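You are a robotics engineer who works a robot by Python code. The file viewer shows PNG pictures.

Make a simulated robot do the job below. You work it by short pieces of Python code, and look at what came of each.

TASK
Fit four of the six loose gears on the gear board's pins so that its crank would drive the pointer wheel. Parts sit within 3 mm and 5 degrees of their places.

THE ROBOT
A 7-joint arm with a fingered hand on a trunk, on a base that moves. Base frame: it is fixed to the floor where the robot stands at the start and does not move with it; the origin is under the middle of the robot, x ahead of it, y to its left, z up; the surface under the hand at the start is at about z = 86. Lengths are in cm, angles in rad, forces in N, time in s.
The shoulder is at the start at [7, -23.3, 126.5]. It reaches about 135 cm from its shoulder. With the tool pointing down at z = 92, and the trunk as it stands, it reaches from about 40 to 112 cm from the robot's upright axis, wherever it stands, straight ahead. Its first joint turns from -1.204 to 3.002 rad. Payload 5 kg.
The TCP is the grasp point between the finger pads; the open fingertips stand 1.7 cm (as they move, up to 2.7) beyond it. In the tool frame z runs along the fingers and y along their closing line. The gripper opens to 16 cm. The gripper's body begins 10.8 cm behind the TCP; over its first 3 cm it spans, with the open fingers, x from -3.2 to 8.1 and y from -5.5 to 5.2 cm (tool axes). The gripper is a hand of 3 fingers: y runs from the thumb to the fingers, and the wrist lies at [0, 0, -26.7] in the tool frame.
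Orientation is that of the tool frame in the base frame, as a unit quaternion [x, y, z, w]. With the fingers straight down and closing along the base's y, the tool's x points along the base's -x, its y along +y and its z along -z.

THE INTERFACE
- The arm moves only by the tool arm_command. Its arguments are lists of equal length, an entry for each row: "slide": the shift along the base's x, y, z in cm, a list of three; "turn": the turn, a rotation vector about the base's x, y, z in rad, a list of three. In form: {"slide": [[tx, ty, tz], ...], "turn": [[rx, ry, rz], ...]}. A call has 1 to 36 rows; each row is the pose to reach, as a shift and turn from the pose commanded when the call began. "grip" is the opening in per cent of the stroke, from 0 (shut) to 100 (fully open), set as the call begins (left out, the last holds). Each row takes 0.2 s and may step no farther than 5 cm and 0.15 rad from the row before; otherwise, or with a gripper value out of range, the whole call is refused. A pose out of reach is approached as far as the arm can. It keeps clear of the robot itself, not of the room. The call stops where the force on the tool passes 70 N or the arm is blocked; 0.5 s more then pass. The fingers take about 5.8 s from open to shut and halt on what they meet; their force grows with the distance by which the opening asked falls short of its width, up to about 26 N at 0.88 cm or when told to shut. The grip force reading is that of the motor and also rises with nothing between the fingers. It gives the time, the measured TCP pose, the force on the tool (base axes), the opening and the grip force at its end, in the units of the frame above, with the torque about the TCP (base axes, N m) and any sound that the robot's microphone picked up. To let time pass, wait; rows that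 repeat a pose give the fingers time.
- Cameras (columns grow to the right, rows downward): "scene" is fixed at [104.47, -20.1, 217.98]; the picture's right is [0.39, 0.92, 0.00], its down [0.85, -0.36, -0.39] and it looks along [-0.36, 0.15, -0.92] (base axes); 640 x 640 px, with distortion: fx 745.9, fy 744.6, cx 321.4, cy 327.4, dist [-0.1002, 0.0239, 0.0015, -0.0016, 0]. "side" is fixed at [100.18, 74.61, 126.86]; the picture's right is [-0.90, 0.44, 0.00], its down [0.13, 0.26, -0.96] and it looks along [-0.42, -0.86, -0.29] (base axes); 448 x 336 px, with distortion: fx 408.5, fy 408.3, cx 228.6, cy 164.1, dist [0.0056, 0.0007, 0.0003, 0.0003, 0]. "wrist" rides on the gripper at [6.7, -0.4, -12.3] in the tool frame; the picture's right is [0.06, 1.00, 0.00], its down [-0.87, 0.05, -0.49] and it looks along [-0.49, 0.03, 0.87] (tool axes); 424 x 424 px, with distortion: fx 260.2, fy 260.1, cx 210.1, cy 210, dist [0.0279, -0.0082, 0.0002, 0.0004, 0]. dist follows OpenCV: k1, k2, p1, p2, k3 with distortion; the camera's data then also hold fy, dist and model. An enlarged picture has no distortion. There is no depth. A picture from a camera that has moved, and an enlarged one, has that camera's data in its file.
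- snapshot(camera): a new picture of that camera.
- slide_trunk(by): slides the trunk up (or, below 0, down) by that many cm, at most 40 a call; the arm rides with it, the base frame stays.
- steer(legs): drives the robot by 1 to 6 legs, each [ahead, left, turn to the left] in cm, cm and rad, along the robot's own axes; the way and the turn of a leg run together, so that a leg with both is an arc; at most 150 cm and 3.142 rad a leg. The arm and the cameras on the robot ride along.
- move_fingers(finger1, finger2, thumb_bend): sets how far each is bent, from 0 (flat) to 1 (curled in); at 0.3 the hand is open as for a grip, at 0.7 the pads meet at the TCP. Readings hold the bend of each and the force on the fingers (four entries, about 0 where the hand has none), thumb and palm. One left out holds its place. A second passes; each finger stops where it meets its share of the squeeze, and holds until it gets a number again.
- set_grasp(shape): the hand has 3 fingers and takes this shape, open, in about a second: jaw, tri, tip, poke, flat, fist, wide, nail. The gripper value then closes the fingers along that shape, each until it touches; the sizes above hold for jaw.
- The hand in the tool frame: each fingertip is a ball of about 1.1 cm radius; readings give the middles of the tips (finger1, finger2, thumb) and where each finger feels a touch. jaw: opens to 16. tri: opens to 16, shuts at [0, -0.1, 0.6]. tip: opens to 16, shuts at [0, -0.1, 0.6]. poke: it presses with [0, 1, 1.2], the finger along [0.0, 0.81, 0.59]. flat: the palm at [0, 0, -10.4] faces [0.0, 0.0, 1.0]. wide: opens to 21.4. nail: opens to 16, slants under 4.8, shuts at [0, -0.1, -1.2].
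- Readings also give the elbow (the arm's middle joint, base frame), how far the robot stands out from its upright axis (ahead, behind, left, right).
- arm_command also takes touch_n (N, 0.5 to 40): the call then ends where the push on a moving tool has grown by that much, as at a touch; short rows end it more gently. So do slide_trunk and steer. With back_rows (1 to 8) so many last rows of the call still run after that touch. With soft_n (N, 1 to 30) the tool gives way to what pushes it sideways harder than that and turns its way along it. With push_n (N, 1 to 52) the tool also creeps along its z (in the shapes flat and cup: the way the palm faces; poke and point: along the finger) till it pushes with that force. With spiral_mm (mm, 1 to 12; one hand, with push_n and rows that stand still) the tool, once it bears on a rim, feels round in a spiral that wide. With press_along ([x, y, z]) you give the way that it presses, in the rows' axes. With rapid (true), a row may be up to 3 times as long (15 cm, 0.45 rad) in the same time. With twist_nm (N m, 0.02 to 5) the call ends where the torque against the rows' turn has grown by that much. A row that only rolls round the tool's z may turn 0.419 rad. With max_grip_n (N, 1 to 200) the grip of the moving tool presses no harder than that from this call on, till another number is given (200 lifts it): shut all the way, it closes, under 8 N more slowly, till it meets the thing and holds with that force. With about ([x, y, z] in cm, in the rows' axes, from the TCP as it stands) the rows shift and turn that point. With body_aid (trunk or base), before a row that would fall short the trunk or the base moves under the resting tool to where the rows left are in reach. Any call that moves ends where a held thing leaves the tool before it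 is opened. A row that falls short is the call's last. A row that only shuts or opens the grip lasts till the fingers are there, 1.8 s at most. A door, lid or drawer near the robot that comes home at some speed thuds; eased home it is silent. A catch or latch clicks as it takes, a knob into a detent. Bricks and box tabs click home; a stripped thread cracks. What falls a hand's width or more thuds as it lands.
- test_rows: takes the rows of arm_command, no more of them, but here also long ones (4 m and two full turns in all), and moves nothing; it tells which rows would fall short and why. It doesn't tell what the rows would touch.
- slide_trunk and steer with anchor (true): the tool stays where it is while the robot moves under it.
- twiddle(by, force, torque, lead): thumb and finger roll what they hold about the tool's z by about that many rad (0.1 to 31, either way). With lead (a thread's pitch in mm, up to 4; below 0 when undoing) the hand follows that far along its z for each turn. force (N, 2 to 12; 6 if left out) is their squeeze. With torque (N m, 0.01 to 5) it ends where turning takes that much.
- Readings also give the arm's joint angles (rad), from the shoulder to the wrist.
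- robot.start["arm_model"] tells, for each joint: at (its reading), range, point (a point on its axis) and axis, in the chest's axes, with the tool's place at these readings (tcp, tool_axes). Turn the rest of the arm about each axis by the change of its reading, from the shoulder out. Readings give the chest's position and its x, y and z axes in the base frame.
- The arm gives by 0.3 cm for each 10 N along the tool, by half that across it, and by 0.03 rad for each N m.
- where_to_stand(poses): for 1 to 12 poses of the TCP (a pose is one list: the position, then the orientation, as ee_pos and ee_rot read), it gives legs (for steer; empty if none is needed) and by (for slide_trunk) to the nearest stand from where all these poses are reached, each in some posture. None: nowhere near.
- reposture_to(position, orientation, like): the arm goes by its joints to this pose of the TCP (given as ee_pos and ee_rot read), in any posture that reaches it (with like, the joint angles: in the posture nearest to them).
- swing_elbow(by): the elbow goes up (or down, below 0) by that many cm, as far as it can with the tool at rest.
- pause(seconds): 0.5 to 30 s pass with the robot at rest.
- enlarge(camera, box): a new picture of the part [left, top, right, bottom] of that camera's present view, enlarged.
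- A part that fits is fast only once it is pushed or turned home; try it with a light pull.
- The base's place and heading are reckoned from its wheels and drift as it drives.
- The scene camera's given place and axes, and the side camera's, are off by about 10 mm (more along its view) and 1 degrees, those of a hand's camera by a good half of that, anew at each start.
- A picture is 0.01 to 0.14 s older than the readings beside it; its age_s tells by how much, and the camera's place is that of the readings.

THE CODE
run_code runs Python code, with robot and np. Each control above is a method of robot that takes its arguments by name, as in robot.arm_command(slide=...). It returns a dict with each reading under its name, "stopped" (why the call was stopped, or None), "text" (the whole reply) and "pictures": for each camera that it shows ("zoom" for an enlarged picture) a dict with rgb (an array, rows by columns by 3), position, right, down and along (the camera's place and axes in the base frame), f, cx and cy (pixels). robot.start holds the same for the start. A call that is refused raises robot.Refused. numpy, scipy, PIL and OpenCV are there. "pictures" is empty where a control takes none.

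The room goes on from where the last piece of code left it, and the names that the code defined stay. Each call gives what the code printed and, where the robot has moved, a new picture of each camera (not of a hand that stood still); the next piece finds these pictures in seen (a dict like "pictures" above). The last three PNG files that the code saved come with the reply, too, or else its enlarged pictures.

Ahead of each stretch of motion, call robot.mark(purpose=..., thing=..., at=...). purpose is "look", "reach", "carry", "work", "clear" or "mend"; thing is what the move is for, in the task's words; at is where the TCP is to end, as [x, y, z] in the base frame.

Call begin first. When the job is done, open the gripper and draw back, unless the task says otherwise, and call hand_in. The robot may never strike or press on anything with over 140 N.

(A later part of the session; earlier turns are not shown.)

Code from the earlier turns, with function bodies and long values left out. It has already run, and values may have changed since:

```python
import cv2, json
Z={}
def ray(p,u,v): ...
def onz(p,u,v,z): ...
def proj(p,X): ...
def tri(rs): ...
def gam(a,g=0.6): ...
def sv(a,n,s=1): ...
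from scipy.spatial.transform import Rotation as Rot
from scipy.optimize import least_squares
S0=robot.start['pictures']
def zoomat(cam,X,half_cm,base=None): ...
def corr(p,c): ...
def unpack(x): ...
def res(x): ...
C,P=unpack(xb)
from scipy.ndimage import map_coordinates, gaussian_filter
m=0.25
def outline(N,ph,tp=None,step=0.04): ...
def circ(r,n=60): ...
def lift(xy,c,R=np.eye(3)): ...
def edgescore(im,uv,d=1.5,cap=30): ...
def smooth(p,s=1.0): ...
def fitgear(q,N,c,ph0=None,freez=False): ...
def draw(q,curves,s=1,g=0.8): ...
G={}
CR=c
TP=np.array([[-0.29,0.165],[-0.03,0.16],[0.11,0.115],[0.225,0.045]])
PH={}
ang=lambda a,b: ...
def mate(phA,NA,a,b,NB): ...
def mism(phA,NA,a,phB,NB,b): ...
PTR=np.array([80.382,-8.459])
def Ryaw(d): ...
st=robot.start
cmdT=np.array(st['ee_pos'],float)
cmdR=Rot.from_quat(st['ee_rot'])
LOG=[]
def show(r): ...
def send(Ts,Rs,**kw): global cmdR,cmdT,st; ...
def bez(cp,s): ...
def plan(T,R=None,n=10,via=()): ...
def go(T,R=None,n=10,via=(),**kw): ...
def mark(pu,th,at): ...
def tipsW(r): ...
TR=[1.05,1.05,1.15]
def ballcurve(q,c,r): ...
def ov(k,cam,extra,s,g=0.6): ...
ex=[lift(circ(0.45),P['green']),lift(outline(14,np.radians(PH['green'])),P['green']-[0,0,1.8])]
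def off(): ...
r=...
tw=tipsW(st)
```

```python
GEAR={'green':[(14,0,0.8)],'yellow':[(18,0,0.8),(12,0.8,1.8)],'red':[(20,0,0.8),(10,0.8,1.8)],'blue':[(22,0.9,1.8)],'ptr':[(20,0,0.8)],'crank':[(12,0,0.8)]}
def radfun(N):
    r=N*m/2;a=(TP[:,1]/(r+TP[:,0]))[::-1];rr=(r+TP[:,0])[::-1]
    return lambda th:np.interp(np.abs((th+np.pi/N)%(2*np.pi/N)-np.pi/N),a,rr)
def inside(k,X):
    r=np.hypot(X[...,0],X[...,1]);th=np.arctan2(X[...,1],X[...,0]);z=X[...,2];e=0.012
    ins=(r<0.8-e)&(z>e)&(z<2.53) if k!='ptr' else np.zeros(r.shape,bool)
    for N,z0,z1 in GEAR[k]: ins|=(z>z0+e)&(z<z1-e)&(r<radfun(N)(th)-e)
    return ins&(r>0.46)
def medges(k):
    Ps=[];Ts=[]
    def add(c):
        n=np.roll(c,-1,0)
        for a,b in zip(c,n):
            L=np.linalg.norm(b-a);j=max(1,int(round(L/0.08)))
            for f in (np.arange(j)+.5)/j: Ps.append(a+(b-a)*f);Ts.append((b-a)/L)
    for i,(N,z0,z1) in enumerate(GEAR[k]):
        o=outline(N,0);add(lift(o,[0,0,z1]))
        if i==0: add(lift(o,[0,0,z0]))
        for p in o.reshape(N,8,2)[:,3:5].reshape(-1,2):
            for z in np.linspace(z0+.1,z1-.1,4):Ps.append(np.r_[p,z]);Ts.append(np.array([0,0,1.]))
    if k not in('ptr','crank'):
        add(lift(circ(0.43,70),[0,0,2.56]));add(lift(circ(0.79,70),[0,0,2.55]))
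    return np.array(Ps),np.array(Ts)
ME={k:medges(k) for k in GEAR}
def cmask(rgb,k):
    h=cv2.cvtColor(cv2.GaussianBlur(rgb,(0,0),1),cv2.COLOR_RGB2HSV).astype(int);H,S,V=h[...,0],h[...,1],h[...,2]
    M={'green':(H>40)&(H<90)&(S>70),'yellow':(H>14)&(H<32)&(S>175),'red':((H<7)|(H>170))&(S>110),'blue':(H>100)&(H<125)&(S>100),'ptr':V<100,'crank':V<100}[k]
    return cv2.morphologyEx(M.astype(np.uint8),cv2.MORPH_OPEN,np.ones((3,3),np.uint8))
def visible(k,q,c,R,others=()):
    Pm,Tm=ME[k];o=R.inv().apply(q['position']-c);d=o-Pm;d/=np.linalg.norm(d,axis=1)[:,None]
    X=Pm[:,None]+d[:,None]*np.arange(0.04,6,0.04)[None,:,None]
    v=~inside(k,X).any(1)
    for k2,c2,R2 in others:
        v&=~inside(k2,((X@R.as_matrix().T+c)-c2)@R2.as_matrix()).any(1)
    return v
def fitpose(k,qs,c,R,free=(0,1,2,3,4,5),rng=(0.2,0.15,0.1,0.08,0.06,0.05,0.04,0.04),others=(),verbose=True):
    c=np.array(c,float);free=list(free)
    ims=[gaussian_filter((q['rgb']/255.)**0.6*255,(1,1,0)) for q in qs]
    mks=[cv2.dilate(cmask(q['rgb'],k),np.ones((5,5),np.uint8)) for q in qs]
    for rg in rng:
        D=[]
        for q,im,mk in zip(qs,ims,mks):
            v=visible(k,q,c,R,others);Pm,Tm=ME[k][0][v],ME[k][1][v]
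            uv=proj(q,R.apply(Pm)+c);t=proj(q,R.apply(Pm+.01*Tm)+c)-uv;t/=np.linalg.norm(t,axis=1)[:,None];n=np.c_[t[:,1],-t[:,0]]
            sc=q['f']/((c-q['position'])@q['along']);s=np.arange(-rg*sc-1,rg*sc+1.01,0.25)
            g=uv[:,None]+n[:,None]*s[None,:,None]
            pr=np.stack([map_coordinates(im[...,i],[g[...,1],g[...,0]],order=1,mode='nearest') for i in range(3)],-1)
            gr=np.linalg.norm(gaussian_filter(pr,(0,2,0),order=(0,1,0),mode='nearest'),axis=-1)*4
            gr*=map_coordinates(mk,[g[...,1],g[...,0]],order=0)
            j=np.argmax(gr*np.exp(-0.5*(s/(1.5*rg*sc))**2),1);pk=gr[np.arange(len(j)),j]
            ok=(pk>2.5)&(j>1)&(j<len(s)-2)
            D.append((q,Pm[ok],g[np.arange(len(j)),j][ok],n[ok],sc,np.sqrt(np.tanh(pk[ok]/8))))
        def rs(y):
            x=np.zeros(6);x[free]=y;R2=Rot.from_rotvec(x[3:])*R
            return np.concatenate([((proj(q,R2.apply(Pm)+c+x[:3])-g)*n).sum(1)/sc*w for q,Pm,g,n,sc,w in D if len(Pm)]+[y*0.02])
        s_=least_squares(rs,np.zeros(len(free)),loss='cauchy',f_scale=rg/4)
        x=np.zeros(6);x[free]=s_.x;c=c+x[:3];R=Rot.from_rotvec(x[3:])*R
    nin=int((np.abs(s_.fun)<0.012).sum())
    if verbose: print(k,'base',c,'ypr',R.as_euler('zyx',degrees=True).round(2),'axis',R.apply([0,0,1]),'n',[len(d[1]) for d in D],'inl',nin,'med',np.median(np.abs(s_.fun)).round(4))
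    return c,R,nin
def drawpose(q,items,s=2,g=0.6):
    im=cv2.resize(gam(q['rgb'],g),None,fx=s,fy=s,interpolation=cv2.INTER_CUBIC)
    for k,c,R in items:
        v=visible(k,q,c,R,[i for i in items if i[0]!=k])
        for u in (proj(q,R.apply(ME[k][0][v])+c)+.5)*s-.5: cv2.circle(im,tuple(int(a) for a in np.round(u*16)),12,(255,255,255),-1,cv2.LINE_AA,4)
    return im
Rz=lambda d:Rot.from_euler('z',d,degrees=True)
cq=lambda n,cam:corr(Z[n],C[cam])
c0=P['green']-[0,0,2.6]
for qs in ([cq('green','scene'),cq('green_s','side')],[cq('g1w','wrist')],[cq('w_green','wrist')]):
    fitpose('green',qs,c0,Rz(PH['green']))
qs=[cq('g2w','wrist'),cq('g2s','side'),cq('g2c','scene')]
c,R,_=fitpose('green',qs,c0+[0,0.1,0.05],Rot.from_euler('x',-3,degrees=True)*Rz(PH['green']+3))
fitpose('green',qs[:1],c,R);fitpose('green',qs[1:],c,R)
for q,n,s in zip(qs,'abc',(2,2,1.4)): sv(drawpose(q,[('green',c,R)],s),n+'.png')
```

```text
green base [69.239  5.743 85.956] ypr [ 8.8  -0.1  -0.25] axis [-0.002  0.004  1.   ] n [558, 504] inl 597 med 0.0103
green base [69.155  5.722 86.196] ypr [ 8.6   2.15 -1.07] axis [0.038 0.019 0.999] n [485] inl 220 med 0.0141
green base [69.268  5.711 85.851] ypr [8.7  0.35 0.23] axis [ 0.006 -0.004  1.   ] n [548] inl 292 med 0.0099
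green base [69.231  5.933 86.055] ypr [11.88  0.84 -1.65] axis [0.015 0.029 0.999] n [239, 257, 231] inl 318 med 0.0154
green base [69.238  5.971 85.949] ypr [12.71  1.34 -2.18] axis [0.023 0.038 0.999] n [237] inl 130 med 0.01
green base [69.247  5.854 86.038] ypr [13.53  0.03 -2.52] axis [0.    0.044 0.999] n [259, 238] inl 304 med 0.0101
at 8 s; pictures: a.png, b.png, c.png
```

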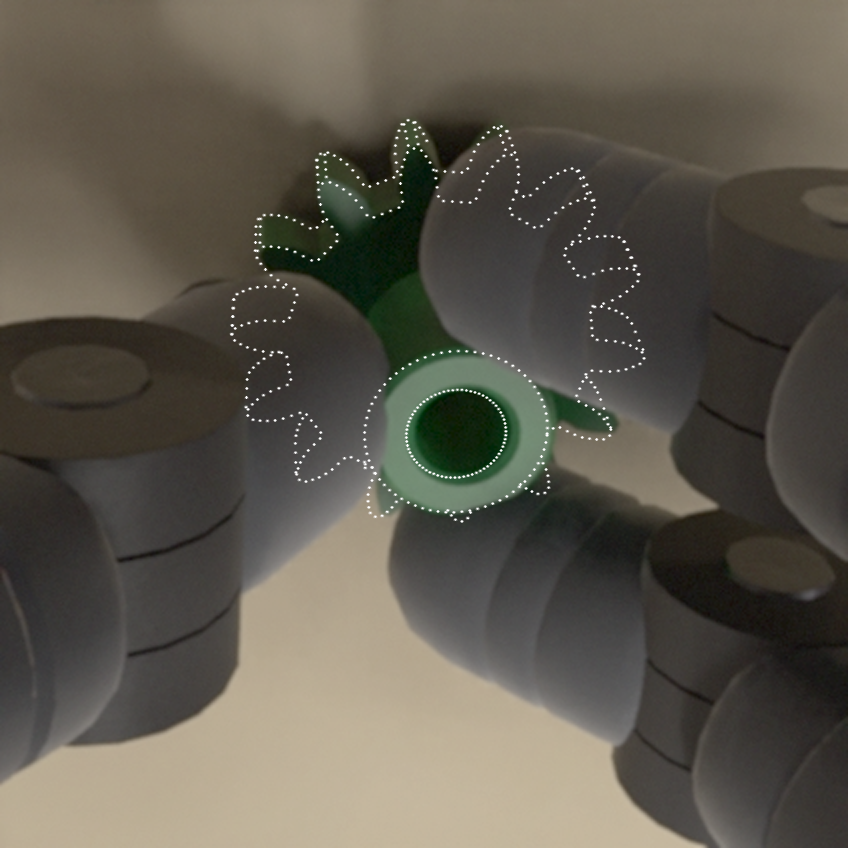

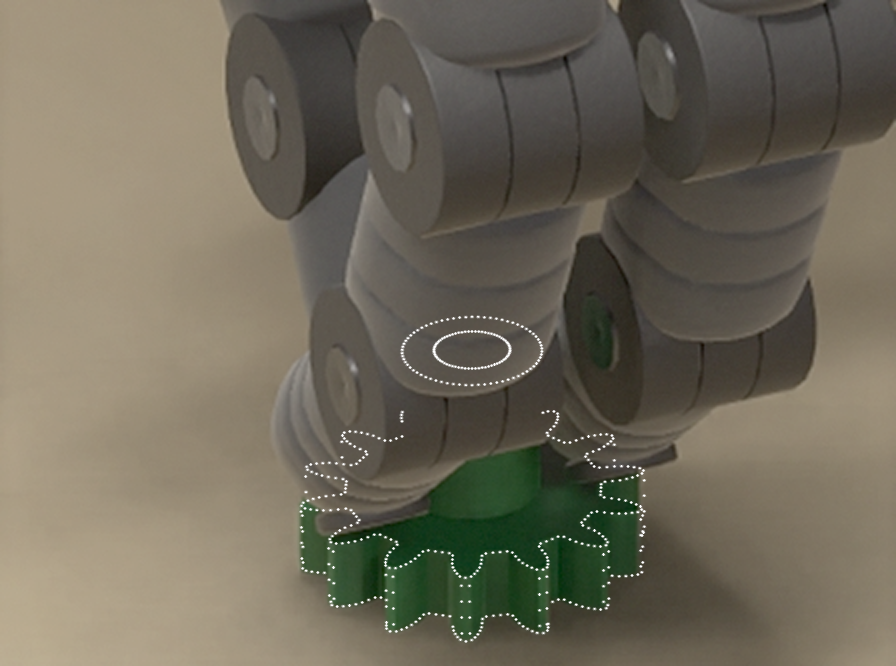

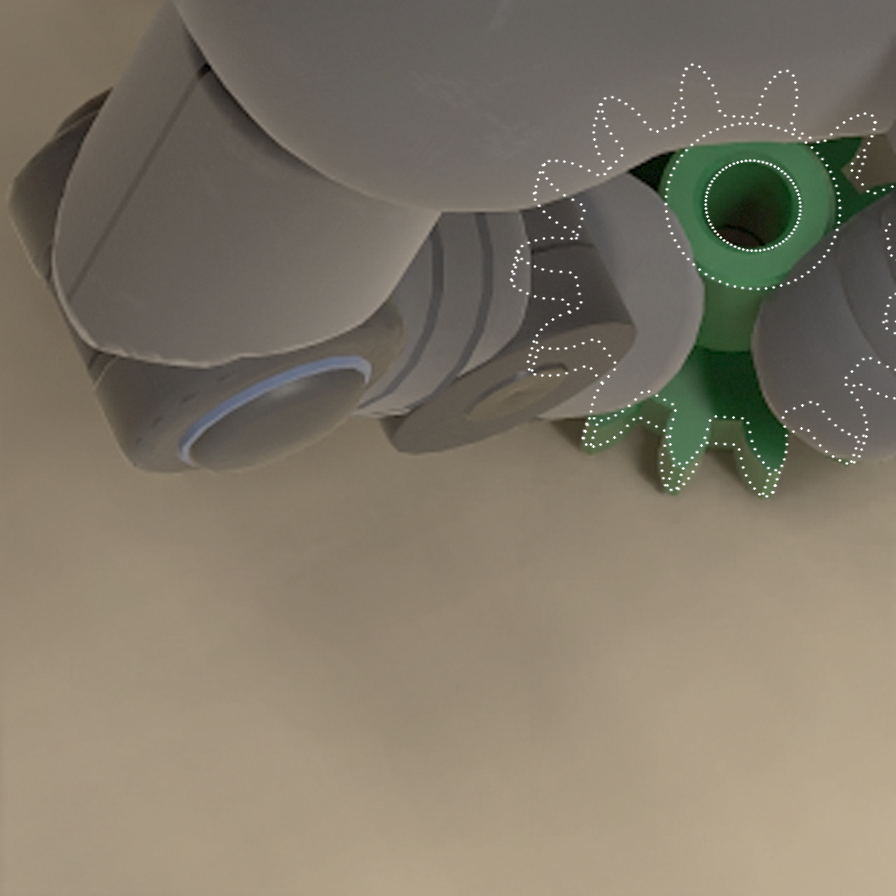

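```python
def inhand(c,R):
    Rt=Rot.from_quat(st['ee_rot']);return Rt.inv().apply(c-np.array(st['ee_pos'])),Rt.inv()*R
def target(c,R,c2,R2):
    # commanded tool pose that takes the held gear from (c,R) to (c2,R2)
    dR=R2*R.inv();return np.array(c2)+dR.apply(cmdT-c),dR*cmdR
c=np.array([69.24,5.89,86.05]);R=Rot.from_euler('zyx',[13.1,0.5,-2.3],degrees=True)
T,Rt=target(c,R,np.r_[P['P4t'][:2],90.25],Rz(15.7))
mark('carry','green gear',T-[0,0,2.9])
r=go(T,Rt,n=16,via=[cmdT+[0,0,8],T+[-1,1,4]])
print(r['finger forces'],r['touch'])
def views(tag,X,h=4.5):
    Z[tag+'w']=robot.enlarge(camera='wrist',box=[140,115,300,275])['pictures']['zoom']
    qs=[cq(tag+'w','wrist')]
    for s,cam in (('s','side'),('c','scene')):
        Z[tag+s]=zoomat(cam,X,h,corr(S0[cam],C[cam]));qs.append(cq(tag+s,cam))
    return qs
qs=views('g3',np.r_[P['P4t'][:2],89.8],5)
c,R,_=fitpose('green',qs,np.r_[P['P4t'][:2],90.25],Rz(15.7))
fitpose('green',qs[:1],c,R);fitpose('green',qs[1:],c,R)
for q,n,s in zip(qs,'abc',(2,2,1.4)): sv(drawpose(q,[('green',c,R),('ptr',np.r_[PTR,87.35],Rz(8.54))],s),n+'.png')
```

```text
t 11.3 pos [74.07, 1.94, 94.98] ypr [1.15 0.11 0.69] F [1.0, -0.5, 0.1] M [-0.02, 0.0, 0.02] w 0.04 gf 9.3 stop stopped in row 9: the arm was blocked; the commanded pose is now the measured one
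[6.2, 5.2, 0.0, 0.1, 9.7, 0.1] [[0.76, 0.87, 0.6], [-0.79, 0.83, 0.62], [-0.01, -0.2, 0.43]]
green base [83.743 -5.837 90.25 ] ypr [15.7  0.  -0. ] axis [0. 0. 1.] n [0, 0, 0] inl 6 med 0.0
green base [83.743 -5.837 90.25 ] ypr [15.7  0.  -0. ] axis [0. 0. 1.] n [0] inl 6 med 0.0
green base [83.743 -5.837 90.25 ] ypr [15.7  0.  -0. ] axis [0. 0. 1.] n [0, 0] inl 6 med 0.0
at 11 s; hardest press of base, trunk or arm so far: 37 N; pictures: scene, wrist, side, a.png, b.png, c.png
```

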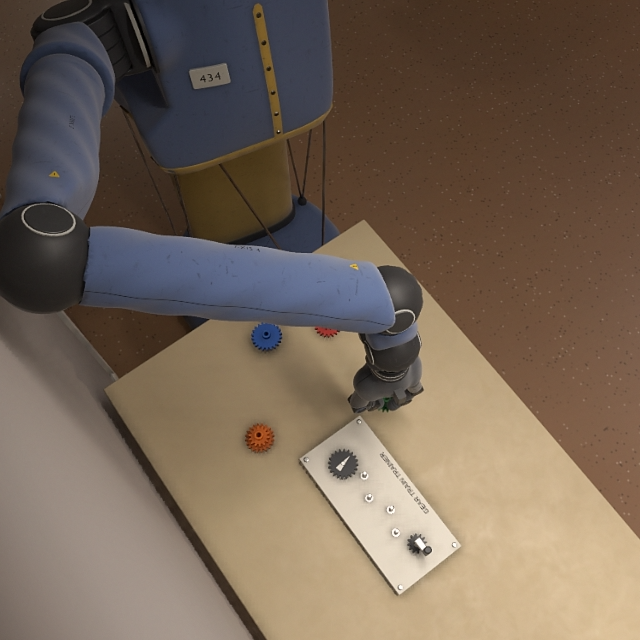

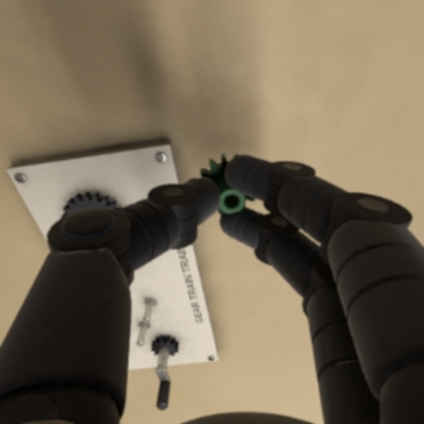

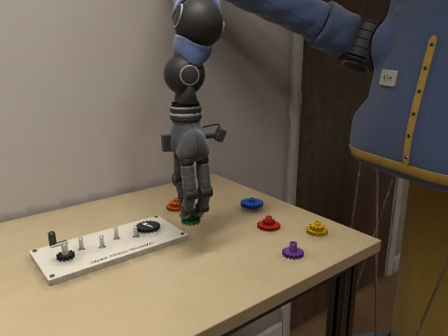

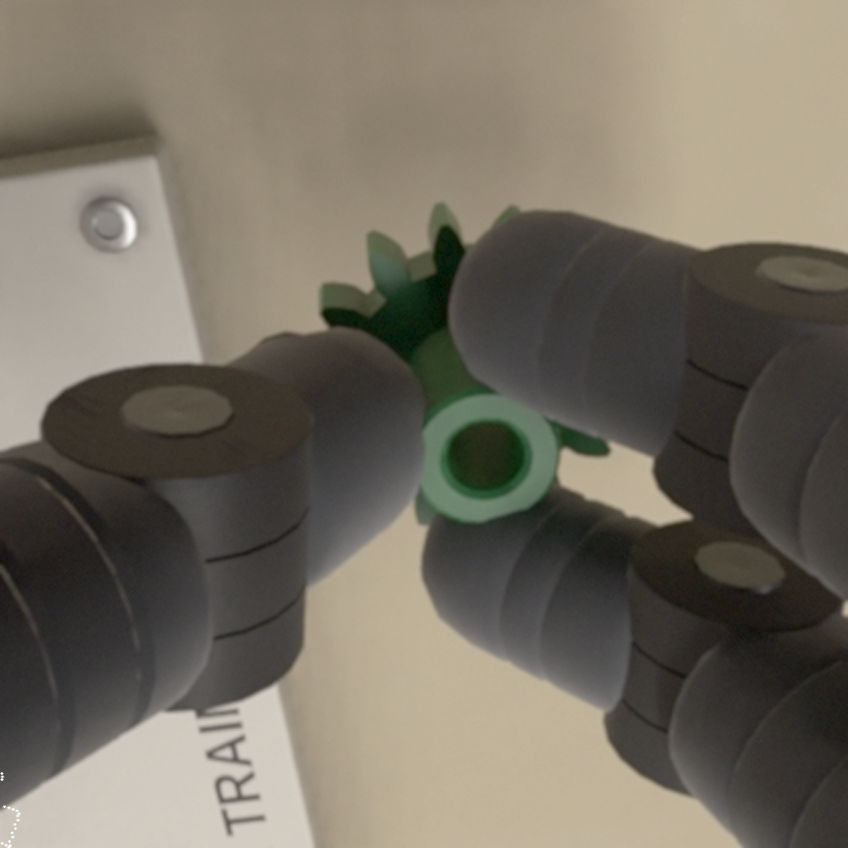

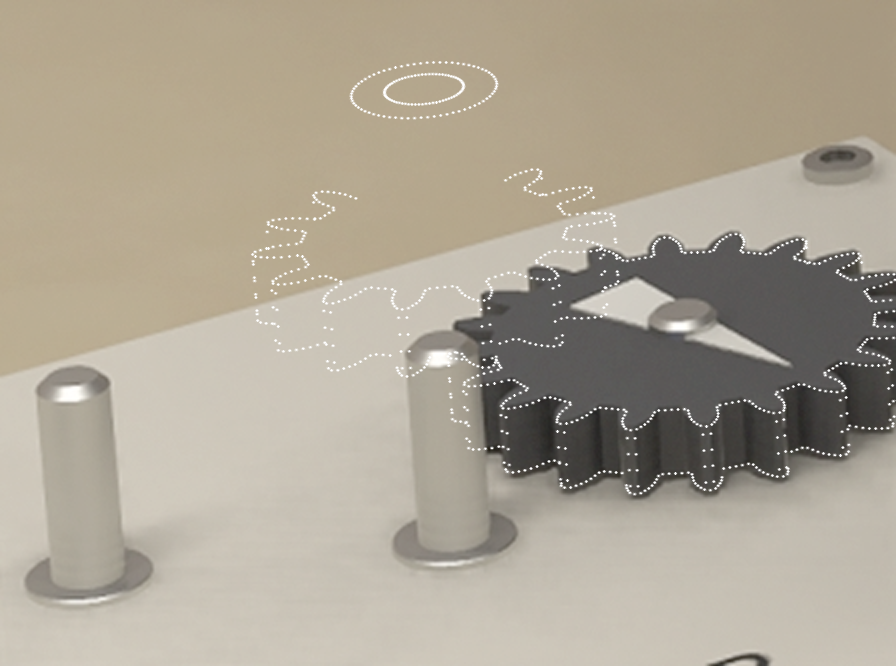

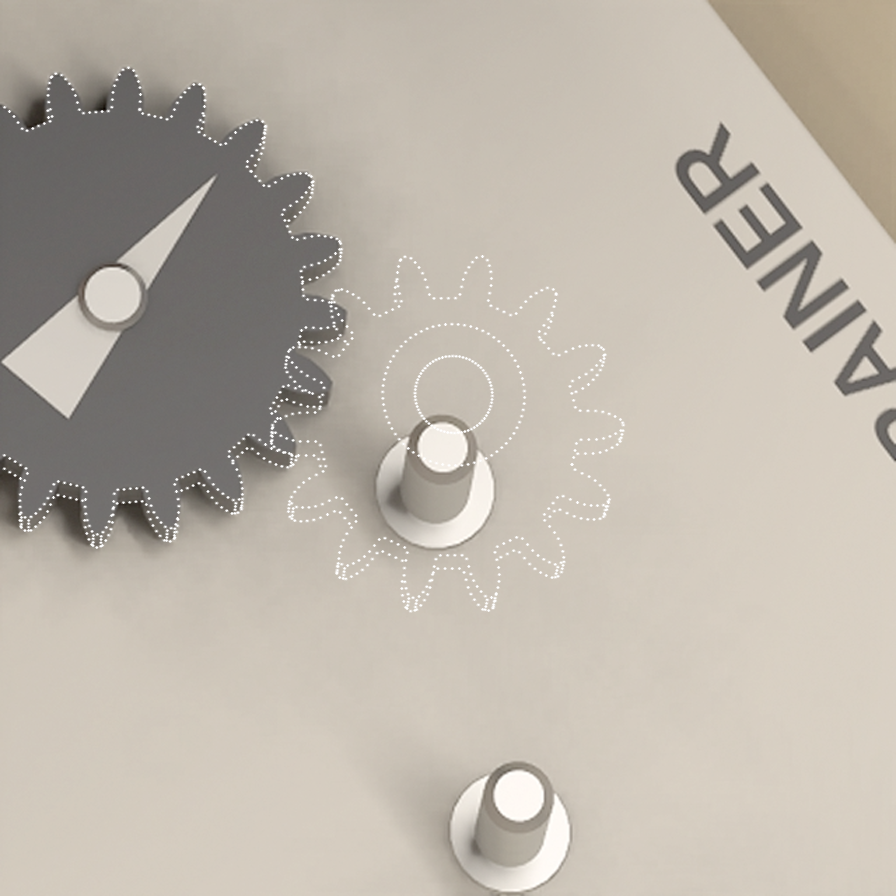

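```python
print(st['text'])
qc=corr(S0['scene'],C['scene']);qsd=corr(S0['side'],C['side'])
for uv in [(106,388),(262,638),(364,221),(638,532)]: print('table',onz(qc,*uv,86))
for uv in [(213,174),(0,222),(381,241)]: print('table side',onz(qsd,*uv,86))
for uv in [(232,10),(236,170),(240,10),(300,100)]:
    o,d=ray(qsd,*uv)
    print(uv,[ (o+d*(y-o[1])/d[1]).round(1) for y in(-42,-45,-48)])
a=robot.enlarge(camera='scene',box=[0,100,300,400])
b=robot.enlarge(camera='side',box=[120,0,380,195])
```

```text
time_s: 11.3
ee_pos: [74.07, 1.94, 94.98]
ee_rot: [-0.01, 1.0, 0.006, -0.001]
ft_force: [1.0, -0.5, 0.1]
torque: [-0.02, 0.0, 0.02]
gripper_width: 0.04
gripper_force: 9.3
shape: jaw
bend: [0.69, 0.7, 0.7]
finger forces: [6.2, 5.2, 0.0, 0.1, 9.7, 0.1]
fingertips: [[1.48, 1.23, 0.59], [-1.5, 1.17, 0.69], [0.04, -1.15, 0.45]]
touch: [[0.76, 0.87, 0.6], [-0.79, 0.83, 0.62], [-0.01, -0.2, 0.43]]
joint angles: [2.014, 0.265, -2.101, 1.791, -1.073, 0.33, 1.478]
elbow: [57.62, -34.9, 148.26]
joints allow a turn about the tool's z of: [1.571, -4.712]
the forearm leant on something, up to 51 N
trunk travel left (down, up): [-65.5, 28.5]
robot x, y, heading: [0.19, -0.0, 0.0]
stands out: [79.2, 28.0, 28.0, 43.8]
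chest position: [0.69, -0.24, 126.39]
chest axes: [[1.0, 0.0014, -0.0049], [-0.0014, 1.0, 0.0019], [0.0049, -0.0019, 1.0]]
hardest press of base, trunk or arm so far: 37 N
stops so far: 1
stopped in row 9: the arm was blocked; the commanded pose is now the measured one
table [ 49.264 -43.659  86.   ]
table [101.814 -32.535  86.   ]
table [35.791 15.775 86.   ]
table [112.088  34.431  86.   ]
table side [ 49.68  -43.259  86.   ]
table side [110.877 -30.184  86.   ]
table side [35.724 16.443 86.   ]
(232, 10) [array([ 43.4, -42. , 136.9]), array([ 42. , -45. , 137.1]), array([ 40.6, -48. , 137.4])]
(236, 170) [array([ 41.8, -42. ,  86.7]), array([ 40.4, -45. ,  85.7]), array([ 38.9, -48. ,  84.6])]
(240, 10) [array([ 40.8, -42. , 136.9]), array([ 39.3, -45. , 137.2]), array([ 37.7, -48. , 137.5])]
(300, 100) [array([ 17.4, -42. , 108.7]), array([ 15.3, -45. , 108.2]), array([ 13.2, -48. , 107.7])]
at 11 s; hardest press of base, trunk or arm so far: 37 N; pictures: 057_zoom.png, 058_zoom.png
```

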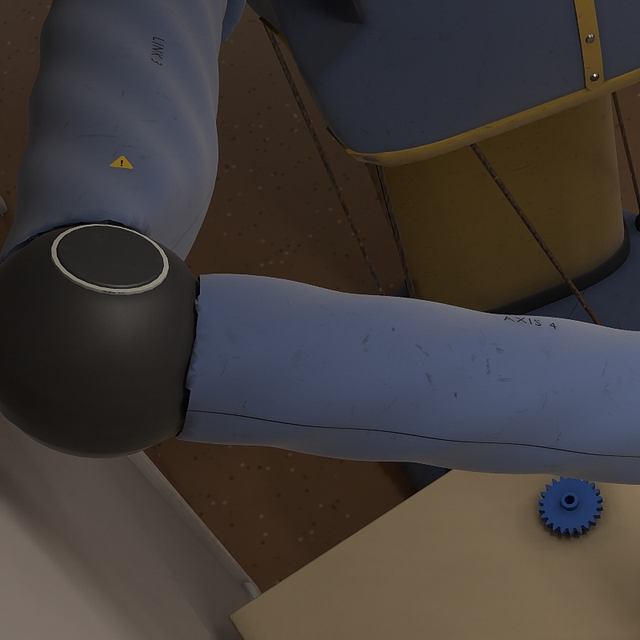

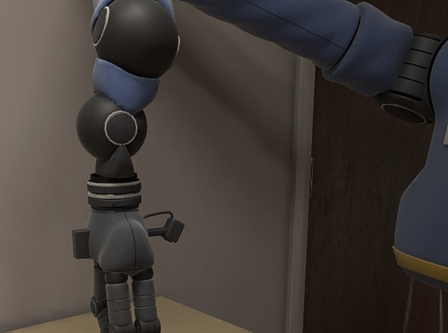

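```python
AM=robot.start['arm_model'];q0=np.array(AM['at']);AP=np.array(AM['point']);AA=np.array(AM['axis']);RG=np.array(AM['range'])
def fk(q,cp,cR):
    Rm=np.eye(3);t=np.zeros(3);pts_=[];ax=[]
    for i in range(7):
        pts_.append(Rm@AP[i]+t);ax.append(Rm@AA[i])
        Ri=Rot.from_rotvec(AA[i]/np.linalg.norm(AA[i])*(q[i]-q0[i])).as_matrix()
        t=t+Rm@(AP[i]-Ri@AP[i]);Rm=Rm@Ri
    return cR@(Rm@np.array(AM['tcp'])+t)+cp,cR@Rm@np.array(AM['tool_axes']).T,np.array(pts_)@cR.T+cp,np.array(ax)@cR.T
def chest(r): return np.array(r['chest position']),np.array(r['chest axes']).T
def jac(T,pp,ax): return np.vstack([np.cross(ax,T-pp).T/100,ax.T])
def ik(q,T,R,cp,cR,n=25):
    q=np.array(q,float);Ta,Ra,_,_=fk(q,cp,cR);Ra=Rot.from_matrix(Ra);rv=(R*Ra.inv()).as_rotvec();els=[]
    for s in list(np.linspace(0,1,n))+[1,1,1]:
        Tc,Rc,pp,ax=fk(q,cp,cR)
        e=np.r_[(Ta+(T-Ta)*s-Tc)/100,(Rot.from_rotvec(rv*s)*Ra*Rot.from_matrix(Rc).inv()).as_rotvec()]
        J=jac(Tc,pp,ax);dq=np.linalg.pinv(J)@e
        bad=(q+dq<RG[:,0])|(q+dq>RG[:,1])
        if bad.any(): J[:,bad]=0;dq=np.linalg.pinv(J)@e
        q=q+dq;els.append(pp[3])
    return q,np.array(els)
wn=np.array([-0.2075,0.978]);wp=np.array([57.62,-34.9])
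clear=lambda e:(np.array(e)[...,:2]-wp)@wn
seq=[robot.start]+LOG
for a,b in zip(seq,seq[1:]):
    q,els=ik(a['joint angles'],np.array(b['ee_pos']),Rot.from_quat(b['ee_rot']),*chest(b));print(q,b['joint angles'],els[-1],b['elbow'])
cp,cR=chest(st)
tg=[('P4t',90),('yellow',88.6),('P3t',90),('red',88.6),('P1t',90),('blue',88.6),('P2t',90)]
def selfmotion(q,T,R,cp,cR):
    out=[]
    for sg in(1,-1):
        qq=q.copy();prev=None
        for i in range(200):
            Tc,Rc,pp,ax=fk(qq,cp,cR);n=np.linalg.svd(jac(Tc,pp,ax))[2][-1]
            n=n*np.sign(n[2])*sg if prev is None else n*np.sign(n@prev)
            prev=n;q2=qq+0.03*n
            if (q2<RG[:,0]).any() or (q2>RG[:,1]).any():break
            qq,_=ik(q2,T,R,cp,cR,1)
        out.append((qq,pp[3]))
    return out
for dx,dy,dh in[(0,0,0),(0,15,0),(0,25,0),(-5,20,0)]:
    print('base',dx,dy,dh);q=np.array(st['joint angles']);cp2=cp+[dx,dy,0];cR2=Rz(dh).as_matrix()@cR
    q,els=ik(q,np.array(st['ee_pos']),Rot.from_quat(st['ee_rot']),cp2,cR2);print('now',q,els[-1],clear(els[-1]).round(1))
    for k,z in tg:
        T=np.r_[P[k][:2],z];q,els=ik(q,T,Ryaw(8),cp2,cR2)
        sm=selfmotion(q,T,Ryaw(8),cp2,cR2)
        print(k,q.round(2),els[-1].round(1),clear(els).min().round(1),clear(els[-1]).round(1),'| up',sm[1][1].round(1),clear(sm[1][1]).round(1),'dn',sm[0][1].round(1),clear(sm[0][1]).round(1))
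```

```text
[ 1.794  0.279 -1.834  1.819 -1.323  0.161  1.531] [1.948, 0.229, -2.028, 1.859, -1.117, 0.246, 1.604] [ 60.749 -35.417 137.58 ] [59.06, -32.78, 145.13]
[ 1.904  0.221 -2.056  1.834 -1.094  0.214  1.584] [1.904, 0.223, -2.046, 1.847, -1.105, 0.206, 1.593] [ 59.97  -32.518 142.869] [60.19, -32.51, 142.87]
[ 1.9    0.224 -2.049  1.832 -1.102  0.211  1.581] [1.904, 0.223, -2.046, 1.847, -1.105, 0.206, 1.593] [ 60.012 -32.636 142.639] [60.19, -32.51, 142.87]
[ 1.973  0.28  -2.051  1.771 -1.129  0.312  1.45 ] [2.014, 0.265, -2.101, 1.791, -1.073, 0.33, 1.478] [ 58.336 -35.612 146.319] [57.62, -34.9, 148.26]
base 0 0 0
now [ 2.009  0.262 -2.104  1.778 -1.072  0.335  1.469] [ 57.827 -34.727 148.07 ] 0.1
P4t [ 1.96  0.28 -2.23  1.57 -1.02  0.37  1.13] [ 58.8 -35.9 144.8] -1.3 -1.3 | up [ 56.6 -28.2 152.8] 6.8 dn [ 60.3 -41.2 130.7] -6.7
yellow [ 1.96  0.13 -2.01  2.3  -1.04  0.04  1.96] [ 59.7 -27.1 146. ] -2.4 7.2 | up [ 40.8  -2.1 166.2] 35.5 dn [ 62.7 -31.7 129.6] 2.1
P3t [ 1.94  0.25 -2.26  1.46 -1.02  0.42  1.06] [ 59.4 -34.5 144. ] -2.2 0.0 | up [ 57.7 -28.2 150.7] 6.5 dn [ 60.9 -39.6 130.4] -5.3
red [ 1.98  0.3  -2.1   2.23 -1.03  0.08  1.71] [ 58.1 -36.7 146.2] -3.9 -1.9 | up [ 50.  -19.5 162.7] 16.6 dn [ 60.2 -42.  129.7] -7.4
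P1t [ 1.89  0.14 -2.3   1.19 -1.03  0.53  0.95] [ 61.1 -28.2 141.6] -3.2 5.8 | up [ 59.7 -24.1 146.4] 10.1 dn [ 62.5 -32.5 130.2] 1.4
blue [ 2.03  0.52 -2.2   2.36 -1.02  0.02  1.58] [ 53.3 -48.4 146.7] -12.3 -12.3 | up [ 50.7 -36.6 159.5] -0.2 dn [ 54.1 -54.2 129.3] -18.1
P2t [ 1.91  0.18 -2.26  1.33 -1.03  0.47  1.02] [ 60.5 -30.5 142.8] -12.3 3.7 | up [ 58.6 -24.7 149.1] 9.8 dn [ 62.  -35.1 130.3] -1.2
base 0 15 0
now [ 2.063  0.486 -2.199  1.877 -1.069  0.305  1.313] [ 53.209 -31.889 148.597] 3.9
P4t [ 2.    0.48 -2.31  1.63 -1.02  0.35  0.97] [ 54.8 -31.7 145.2] 3.5 3.7 | up [ 54.3 -26.4 151.2] 9.0 dn [ 55.3 -37.3 130.4] -1.8
yellow [ 2.01  0.41 -2.15  2.47 -1.02 -0.03  1.79] [ 55.7 -27.8 147.1] 1.3 7.3 | up [ 50.2 -12.2 162.4] 23.8 dn [ 57.3 -33.6 130. ] 1.3
P3t [ 1.97  0.44 -2.32  1.51 -1.02  0.39  0.9 ] [ 55.9 -30.  144.4] 1.4 5.2 | up [ 55.5 -25.4 149.6] 9.7 dn [ 56.4 -35.3 130.5] -0.2
red [ 2.05  0.58 -2.24  2.33 -1.03  0.03  1.49] [ 51.5 -36.6 146.5] -0.8 -0.4 | up [ 50.1 -26.9 157.7] 9.4 dn [ 51.9 -42.3 129.8] -6.1
P1t [ 1.92  0.33 -2.34  1.27 -1.03  0.5   0.81] [ 58.9 -23.7 142.4] -0.5 10.7 | up [ 58.4 -20.1 146.6] 14.3 dn [ 59.6 -28.5 130.2] 5.9
blue [ 2.13  0.83 -2.37  2.39 -1.06  0.01  1.27] [ 42.5 -47.8 145.5] -9.5 -9.5 | up [ 43.  -43.8 151.4] -5.7 dn [ 41.5 -52.8 129.6] -14.2
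P2t [ 1.94  0.37 -2.32  1.4  -1.03  0.44  0.88] [ 57.7 -26.2 143.5] -9.5 8.5 | up [ 57.1 -21.6 148.6] 13.1 dn [ 58.4 -31.3 130.4] 3.4
base 0 25 0
now [ 2.106  0.626 -2.274  1.896 -1.08   0.297  1.172] [ 48.992 -28.929 148.377] 7.6
P4t [ 2.02  0.59 -2.37  1.62 -1.02  0.35  0.83] [ 51.5 -27.6 145. ] 7.6 8.4 | up [ 51.6 -24.1 149.3] 11.8 dn [ 51.2 -33.1 130.5] 3.1
yellow [-154.67  107.14  217.27    2.49 -207.25    0.06    1.63] [ 45.7 -14.7 164.1] 4.4 22.2 | up [ 45.7 -14.7 164.1] 22.2 dn [ 45.7 -14.7 164.1] 22.2
P3t [-154.67  107.14  217.27    1.51 -207.25    1.11    1.74] [ 45.7 -14.7 164.1] 22.2 22.2 | up [ 45.7 -14.7 164.1] 22.2 dn [ 45.7 -14.7 164.1] 22.2
red [-154.67  107.14  217.27    2.23 -207.25    0.37    1.68] [ 45.7 -14.7 164.1] 22.2 22.2 | up [ 45.7 -14.7 164.1] 22.2 dn [ 45.7 -14.7 164.1] 22.2
P1t [-154.67  107.14  217.27    1.46 -207.25    1.14    1.74] [ 45.7 -14.7 164.1] 22.2 22.2 | up [ 45.7 -14.7 164.1] 22.2 dn [ 45.7 -14.7 164.1] 22.2
blue [-154.67  107.14  217.27    2.12 -207.25    0.51    1.7 ] [ 45.7 -14.7 164.1] 22.2 22.2 | up [ 45.7 -14.7 164.1] 22.2 dn [ 45.7 -14.7 164.1] 22.2
P2t [-154.67  107.14  217.27    1.5  -207.25    1.11    1.74] [ 45.7 -14.7 164.1] 22.2 22.2 | up [ 45.7 -14.7 164.1] 22.2 dn [ 45.7 -14.7 164.1] 22.2
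base -5 20 0
now [ 2.063  0.51  -2.251  1.76  -1.067  0.348  1.173] [ 47.732 -28.174 148.179] 8.6
P4t [ 1.98  0.47 -2.36  1.48 -1.01  0.41  0.84] [ 50.2 -26.5 144.4] 8.6 9.7 | up [ 50.  -22.8 148.7] 13.4 dn [ 50.4 -32.1 130.1] 4.2
yellow [ 2.04  0.53 -2.22  2.4  -1.01  0.    1.6 ] [ 47.7 -29.2 147.1] 5.1 7.7 | up [ 45.6 -18.5 158.9] 18.6 dn [ 48.4 -35.2 129.8] 1.6
P3t [ 1.95  0.43 -2.37  1.35 -1.01  0.47  0.77] [ 51.6 -24.3 143.4] 5.2 11.6 | up [ 51.4 -21.3 146.9] 14.6 dn [ 51.8 -29.5 130.2] 6.5
red [ 2.07  0.66 -2.3   2.24 -1.02  0.08  1.32] [ 43.9 -35.4 146.4] 2.4 2.4 | up [ 43.7 -28.3 155. ] 9.3 dn [ 43.8 -41.1 129.6] -3.2
P1t [ 1.88  0.29 -2.41  1.07 -1.02  0.61  0.68] [ 54.9 -17.1 140.5] 2.4 18.0 | up [ 54.6 -15.2 142.9] 19.8 dn [ 55.5 -21.  129.9] 14.1
blue [ 2.17  0.88 -2.42  2.27 -1.06  0.06  1.1 ] [ 34.9 -45.1 145.2] -5.3 -5.3 | up [ 35.4 -42.6 149.2] -3.0 dn [ 33.6 -50.  129.4] -9.7
P2t [ 1.92  0.35 -2.37  1.23 -1.02  0.52  0.75] [ 53.5 -20.3 142.1] -5.3 15.2 | up [ 53.2 -17.4 145.6] 18.1 dn [ 54.  -25.  130.1] 10.5
at 11 s; hardest press of base, trunk or arm so far: 37 N; pictures: none, as the robot has not moved
```

```python
import time
def ikfix(q,T,R,cp,cR,j5):
    q=np.array(q,float);q[4]=j5;fr=[0,1,2,3,5,6]
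    for i in range(25):
        Tc,Rc,pp,ax=fk(q,cp,cR);e=np.r_[(T-Tc)/100,(R*Rot.from_matrix(Rc).inv()).as_rotvec()]
        if np.linalg.norm(e)<2e-3: return q,pp
        J=jac(Tc,pp,ax)[:,fr];dq=np.linalg.solve(J.T@J+1e-4*np.eye(6),J.T@e);q[fr]+=dq*min(1,0.4/np.abs(dq).max())
    return None,None
t0=time.time();qn=np.array(st['joint angles'])
def evalstand(dx,dy,dh,dz,j5s=(-1.3,-1.05,-0.8,-0.5)):
    cp2=cp+[dx,dy,dz];cR2=Rz(dh).as_matrix()@cR;out=[]
    for k,z in [('blue',88.6),('red',88.6),('yellow',88.6),('P4t',90),('P1t',90)]:
        row=[]
        for j5 in j5s:
            q,pp=ikfix(qn,np.r_[P[k][:2],z],Ryaw(8),cp2,cR2,j5)
            row.append('   --   ' if q is None else '%3d(%.1f)'%(clear(pp[3]),np.minimum(q-RG[:,0],RG[:,1]-q)[[0,1,2,3,5,6]].min()))
        out.append(k[:3]+' '.join(row))
    print((dx,dy,dh,dz),' | '.join(out))
for s_ in [(0,0,0,0),(0,0,0,15),(0,0,0,25),(0,15,0,25),(-10,15,0,20),(-10,20,20,0),(-10,20,20,20),(-15,25,30,0),(-15,25,30,20),(-10,30,30,10),(-10,30,0,15),(-10,40,0,0),(-15,40,30,0),(0,25,0,25),(-10,10,20,25)]:
    evalstand(*s_)
print(time.time()-t0)
a=robot.enlarge(camera='scene',box=[150,0,640,330])
for uv in [(335,0),(640,0),(640,300),(180,295),(340,232),(0,180)]: print(uv,onz(qc,*uv,0))
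```

```text
(0, 0, 0, 0) blu-16(0.2) -12(0.2)  -6(0.1)   3(-0.1) | red -6(0.3)  -2(0.3)   3(0.3)  13(0.1) | yel  3(0.2)   6(0.2)  12(0.2)  21(0.2) | P4t -5(0.6)  -1(0.4)   3(0.1)  10(-0.1) | P1t  2(0.6)   5(0.3)   9(0.1)  13(-0.2)
(0, 0, 0, 15) blu-16(0.3) -13(0.3)  -7(0.1)   3(-0.1) | red -6(0.4)  -2(0.4)   4(0.2)  14(-0.0) | yel  3(0.3)   8(0.3)  14(0.3)  24(0.1) | P4t -5(0.7)  -2(0.4)   2(0.2)   9(-0.1) | P1t  2(0.6)   5(0.4)   8(0.1)  13(-0.2)
(0, 0, 0, 25) blu-16(0.4) -13(0.4)  -7(0.1)   2(-0.1) | red -6(0.5)  -2(0.4)   4(0.2)  14(-0.1) | yel  2(0.5)   7(0.4)  14(0.2)  25(-0.0) | P4t -4(0.7)  -1(0.5)   2(0.2)   9(-0.1) | P1t  5(0.6)   7(0.4)   9(0.1)  14(-0.2)
(0, 15, 0, 25) blu-12(0.4) -11(0.4)  -7(0.1)   1(-0.2) | red -4(0.4)  -2(0.4)   3(0.1)  13(-0.1) | yel  2(0.3)   5(0.3)  12(0.1)  23(-0.1) | P4t  0(0.9)   2(0.5)   6(0.2)  13(-0.1) | P1t  9(0.8)  10(0.5)  14(0.1)  18(-0.2)
(-10, 15, 0, 20) blu -9(0.5)  -7(0.4)  -2(0.1)   5(-0.2) | red -1(0.6)   1(0.4)   6(0.1)  15(-0.1) | yel  3(0.4)   6(0.4)  12(0.2)  23(-0.1) | P4t  8(0.8)  10(0.4)  14(0.1)  19(-0.2) | P1t   --     25(0.2)  24(-0.0)  25(-0.2)
(-10, 20, 20, 0) blu -7(-0.3)  -4(-0.5)   1(-0.7)  10(-0.8) | red -1(0.2)   2(-0.1)   8(-0.3)  17(-0.6) | yel  2(0.0)   6(0.0)  13(-0.2)  23(-0.4) | P4t  5(0.4)   8(0.0)  13(-0.3)  20(-0.5) | P1t 13(0.4)  16(0.0)  20(-0.2)  24(-0.5)
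(-10, 20, 20, 20) blu -7(0.4)  -6(0.3)  -2(-0.3)   4(-0.6) | red -1(0.4)   0(0.4)   5(-0.1)  14(-0.4) | yel  2(0.3)   5(0.2)  11(-0.0)  21(-0.3) | P4t  5(1.0)   7(0.4)  11(0.0)  17(-0.3) | P1t 15(0.8)  16(0.4)  19(0.0)  23(-0.3)
(-15, 25, 30, 0) blu -1(-1.6)   2(-1.3)   7(-1.2)  14(-1.2) | red  2(-0.6)   6(-0.7)  11(-0.8)  20(-0.9) | yel  5(-0.1)   8(-0.5)  14(-0.6)  24(-0.8) | P4t 11(0.2)  14(-0.2)  19(-0.5)  25(-0.7) | P1t 20(0.3)  22(-0.1)  25(-0.4)  29(-0.6)
(-15, 25, 30, 20) blu  0(-0.1)   0(-2.4)   2(-1.1)   8(-1.0) | red  2(0.5)   4(0.3)   8(-0.4)  16(-0.6) | yel  5(0.3)   7(0.3)  12(-0.2)  21(-0.5) | P4t 11(1.1)  13(0.4)  16(-0.1)  22(-0.4) | P1t 22(0.7)  23(0.4)  25(-0.0)  28(-0.3)
(-10, 30, 30, 10) blu  0(-2.4)   2(-1.9)   5(-1.6)  11(-1.4) | red  3(0.3)   5(-1.1)   9(-1.0)  17(-1.0) | yel  5(-0.3)   7(-0.6)  12(-0.7)  21(-0.8) | P4t 10(0.6)  12(-0.1)  17(-0.5)  23(-0.7) | P1t 17(0.6)  20(0.1)  23(-0.3)  27(-0.6)
(-10, 30, 0, 15) blu  0(0.5)   1(0.3)   4(-0.1)  11(-0.4) | red  4(0.5)   6(0.3)  11(0.0)  19(-0.3) | yel  6(0.3)   8(0.3)  14(0.1)  23(-0.2) | P4t 15(0.8)  17(0.3)  20(0.0)  25(-0.2) | P1t 34(0.3)  31(0.2)  31(-0.0)  32(-0.3)
(-10, 40, 0, 0) blu  8(0.3)  11(-0.2)  15(-0.4)  22(-0.6) | red 10(0.5)  14(0.1)  19(-0.2)  27(-0.5) | yel 11(0.2)  14(0.1)  20(-0.2)  29(-0.4) | P4t 22(0.5)  25(0.1)  28(-0.1)  32(-0.4) | P1t 37(0.2)  36(-0.0)  36(-0.2)  37(-0.4)
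(-15, 40, 30, 0) blu 12(-1.9)  14(-1.7)  18(-1.6)  25(-1.5) | red 13(-1.6)  16(-1.3)  21(-1.3)  28(-1.3) | yel 13(-1.6)  16(-1.3)  21(-1.2)  30(-1.2) | P4t 22(-0.0)  25(-0.5)  28(-0.7)  33(-0.9) | P1t 32(0.2)  33(-0.2)  35(-0.5)  38(-0.7)
(0, 25, 0, 25) blu -6(0.4)  -6(0.4)  -3(0.1)   2(-0.3) | red -1(0.4)   0(0.4)   4(0.1)  13(-0.2) | yel  2(0.3)   5(0.3)  10(0.1)  20(-0.2) | P4t  5(1.0)   6(0.5)  10(0.2)  16(-0.2) | P1t 14(0.9)  15(0.5)  18(0.1)  22(-0.2)
(-10, 10, 20, 25) blu-12(0.4) -10(0.4)  -6(0.0)   2(-0.3) | red -4(0.5)  -1(0.5)   4(0.1)  13(-0.2) | yel  2(0.4)   5(0.4)  12(0.1)  23(-0.2) | P4t  1(1.0)   3(0.5)   7(0.1)  14(-0.2) | P1t 12(0.7)  13(0.5)  16(0.1)  19(-0.2)
0.4735069274902344
(335, 0) [-106.619   71.064    0.   ]
(640, 0) [-59.542 184.778   0.   ]
(640, 300) [ 53.337 110.068   0.   ]
(180, 295) [ -7.924 -26.863   0.   ]
(340, 232) [-8.509 30.178  0.   ]
(0, 180) [-77.312 -72.01    0.   ]
at 11 s; hardest press of base, trunk or arm so far: 37 N; pictures: 059_zoom.png
```

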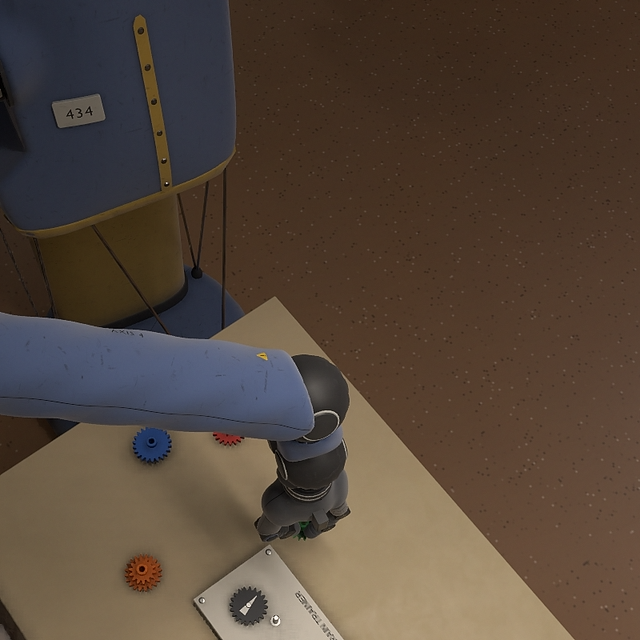

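```python
for s_ in [(-5,45,-15,0),(0,50,-20,0),(0,55,-25,0),(-5,50,-20,0),(-5,50,-30,0),(0,60,-30,0),(-10,45,-20,0),(5,60,-30,0),(0,55,-35,0),(-4,54,-28,0)]:
    evalstand(*s_,j5s=(-1.45,-1.25,-1.05,-0.8))
```

```text
(-5, 45, -15, 0) blu 11(0.6)  12(0.4)  15(0.1)  19(-0.2) | red 13(0.5)  14(0.5)  17(0.2)  22(-0.0) | yel 13(0.3)  14(0.3)  17(0.3)  23(-0.0) | P4t 25(0.8)  27(0.4)  29(0.2)  32(-0.0) | P1t   --       --     42(-0.1)  41(-0.2)
(0, 50, -20, 0) blu 15(0.6)  16(0.4)  18(0.1)  22(-0.2) | red 16(0.5)  17(0.5)  20(0.2)  24(-0.0) | yel 16(0.3)  17(0.2)  20(0.2)  25(-0.0) | P4t 27(0.8)  28(0.5)  30(0.2)  33(-0.0) | P1t   --     43(0.1)  41(0.0)  41(-0.1)
(0, 55, -25, 0) blu 21(0.8)  22(0.4)  24(0.2)  27(-0.1) | red 21(0.6)  22(0.5)  25(0.2)  29(-0.0) | yel 21(0.4)  22(0.3)  25(0.3)  29(-0.0) | P4t 34(0.7)  35(0.4)  37(0.2)  39(-0.0) | P1t   --       --       --     48(-0.3)
(-5, 50, -20, 0) blu 16(0.7)  18(0.4)  20(0.2)  24(-0.1) | red 18(0.6)  19(0.5)  22(0.3)  26(-0.0) | yel 17(0.4)  19(0.4)  22(0.3)  27(0.0) | P4t 33(0.7)  34(0.4)  35(0.2)  37(-0.1) | P1t   --       --       --       --   
(-5, 50, -30, 0) blu 19(0.8)  20(0.5)  22(0.3)  26(0.0) | red 20(0.8)  22(0.6)  24(0.3)  29(0.1) | yel 20(0.5)  21(0.5)  24(0.4)  29(0.1) | P4t 43(0.3)  41(0.3)  41(0.1)  42(-0.1) | P1t   --       --       --       --   
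(0, 60, -30, 0) blu 26(0.8)  27(0.5)  29(0.2)  33(-0.1) | red 27(0.8)  28(0.5)  30(0.3)  34(0.0) | yel 26(0.5)  28(0.4)  30(0.3)  34(0.0) | P4t 44(0.5)  44(0.3)  44(0.1)  45(-0.1) | P1t   --       --       --       --   
(-10, 45, -20, 0) blu 14(0.8)  15(0.5)  18(0.2)  22(-0.1) | red 16(0.7)  18(0.6)  20(0.3)  25(0.1) | yel 16(0.5)  17(0.4)  20(0.3)  26(0.1) | P4t 37(0.5)  37(0.3)  37(0.1)  38(-0.1) | P1t   --       --       --       --   
(5, 60, -30, 0) blu 25(0.8)  26(0.4)  28(0.2)  31(-0.1) | red 25(0.6)  26(0.5)  29(0.2)  33(-0.0) | yel 25(0.4)  26(0.3)  29(0.2)  33(-0.0) | P4t 36(0.7)  37(0.4)  39(0.2)  41(-0.0) | P1t   --       --       --     49(-0.2)
(0, 55, -35, 0) blu 23(0.8)  24(0.5)  26(0.3)  30(0.0) | red 24(0.7)  25(0.6)  27(0.3)  32(0.1) | yel 23(0.5)  24(0.4)  27(0.4)  32(0.1) | P4t 42(0.3)  42(0.3)  42(0.1)  43(-0.0) | P1t   --       --       --       --   
(-4, 54, -28, 0) blu 21(0.8)  23(0.5)  25(0.2)  28(-0.0) | red 23(0.7)  24(0.5)  26(0.3)  31(0.0) | yel 22(0.5)  23(0.5)  26(0.3)  31(0.1) | P4t 43(0.4)  42(0.3)  42(0.1)  43(-0.1) | P1t   --       --       --       --
at 11 s; hardest press of base, trunk or arm so far: 37 N; pictures: none, as the robot has not moved
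```

```python
evalstand(5.3,49.6,-19,0,j5s=(-1.45,-1.25,-1.05,-0.8))
x=np.zeros(2);h=0;q=qn.copy()
for i in range(20):
    h2=h-0.33/40;x=x+Rz(np.degrees(h2)).apply([-3/20,50/20,0])[:2];h-=0.33/20
    q,pp=ikfix(q,np.array(st['ee_pos']),Rot.from_quat(st['ee_rot']),cp+np.r_[x,0],Rz(np.degrees(h)).as_matrix()@cR,-1.075)
    if i%2==0 or i==19:print(x,round(h,2),q.round(2),clear(pp[3]).round(1))
W3=corr(seen['wrist'],C['wrist']) if 'wrist' in seen else corr(robot.snapshot(camera='wrist')['pictures']['wrist'],C['wrist'])
ims=[]
for k,hh in [('sA',1.6),('sB',1.6),('sC',2.5),('P2t',3.5)]:
    Z['w3'+k]=zoomat('wrist',P[k],hh,W3)
    ims.append(draw(cq('w3'+k,'wrist'),[lift(circ(.45),P[k]-[0,0,.1]),lift(circ(.02),P[k])] if k[0]=='s' else [lift(circ(.27),P[j+'t']) for j in('P1','P2')]+[lift(circ(.7),P[j+'b']) for j in('P1','P2')],1.5,1))
sv(np.vstack([np.hstack(ims[:2]),np.hstack(ims[2:])]),'a.png')
cg=np.array(st['ee_pos'])+[0.04,0.52,-2.8]
qs=views('g3',cg,4)
c,R,_=fitpose('green',qs,cg,Rot.from_euler('zyx',[14.2,0.5,-1.7],degrees=True))
cw,Rw,_=fitpose('green',qs[:1],c,R);cf,Rf,_=fitpose('green',qs[1:],c,R)
sv(drawpose(qs[1],[('green',cf,Rf)],2),'b.png');sv(drawpose(qs[2],[('green',cf,Rf)],1.4),'c.png')
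```

```text
(5.3, 49.6, -19, 0) blu 13(0.5)  14(0.3)  16(0.0)  20(-0.3) | red 14(0.4)  15(0.4)  17(0.2)  22(-0.1) | yel 14(0.1)  15(0.1)  17(0.1)  22(-0.1) | P4t 21(0.8)  23(0.5)  25(0.2)  29(-0.0) | P1t 31(0.7)  32(0.4)  33(0.2)  35(-0.1)
[-0.129  2.501] -0.02 [ 2.01  0.28 -2.11  1.79 -1.08  0.33  1.44] 0.7
[-0.264  7.508] -0.05 [ 2.02  0.32 -2.12  1.8  -1.08  0.33  1.38] 2.3
[-0.234 12.517] -0.08 [ 2.02  0.36 -2.14  1.81 -1.08  0.33  1.31] 4.0
[-0.038 17.522] -0.12 [ 2.03  0.39 -2.16  1.81 -1.08  0.33  1.24] 6.0
[ 0.323 22.518] -0.15 [ 2.04  0.42 -2.18  1.81 -1.08  0.33  1.17] 8.1
[ 0.848 27.499] -0.18 [ 2.05  0.45 -2.19  1.81 -1.08  0.33  1.1 ] 10.5
[ 1.537 32.46 ] -0.21 [ 2.05  0.48 -2.21  1.8  -1.08  0.33  1.03] 13.1
[ 2.39  37.396] -0.25 [ 2.06  0.51 -2.23  1.78 -1.08  0.34  0.95] 16.0
[ 3.405 42.301] -0.28 [ 2.07  0.53 -2.26  1.76 -1.08  0.35  0.87] 19.0
[ 4.581 47.169] -0.31 [ 2.07  0.55 -2.28  1.74 -1.08  0.36  0.79] 22.2
[ 5.23  49.589] -0.33 [ 2.07  0.56 -2.29  1.72 -1.08  0.36  0.75] 23.9
green base [74.087  2.359 92.197] ypr [14.28  1.39 -2.12] axis [0.024 0.037 0.999] n [204, 273, 169] inl 284 med 0.0142
green base [74.178  2.369 92.105] ypr [14.12  0.68 -2.1 ] axis [0.012 0.037 0.999] n [219] inl 129 med 0.0078
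green base [74.085  2.371 92.16 ] ypr [14.1   0.05 -1.36] axis [0.001 0.024 1.   ] n [269, 173] inl 284 med 0.0081
at 11 s; hardest press of base, trunk or arm so far: 37 N; pictures: a.png, b.png, c.png
```

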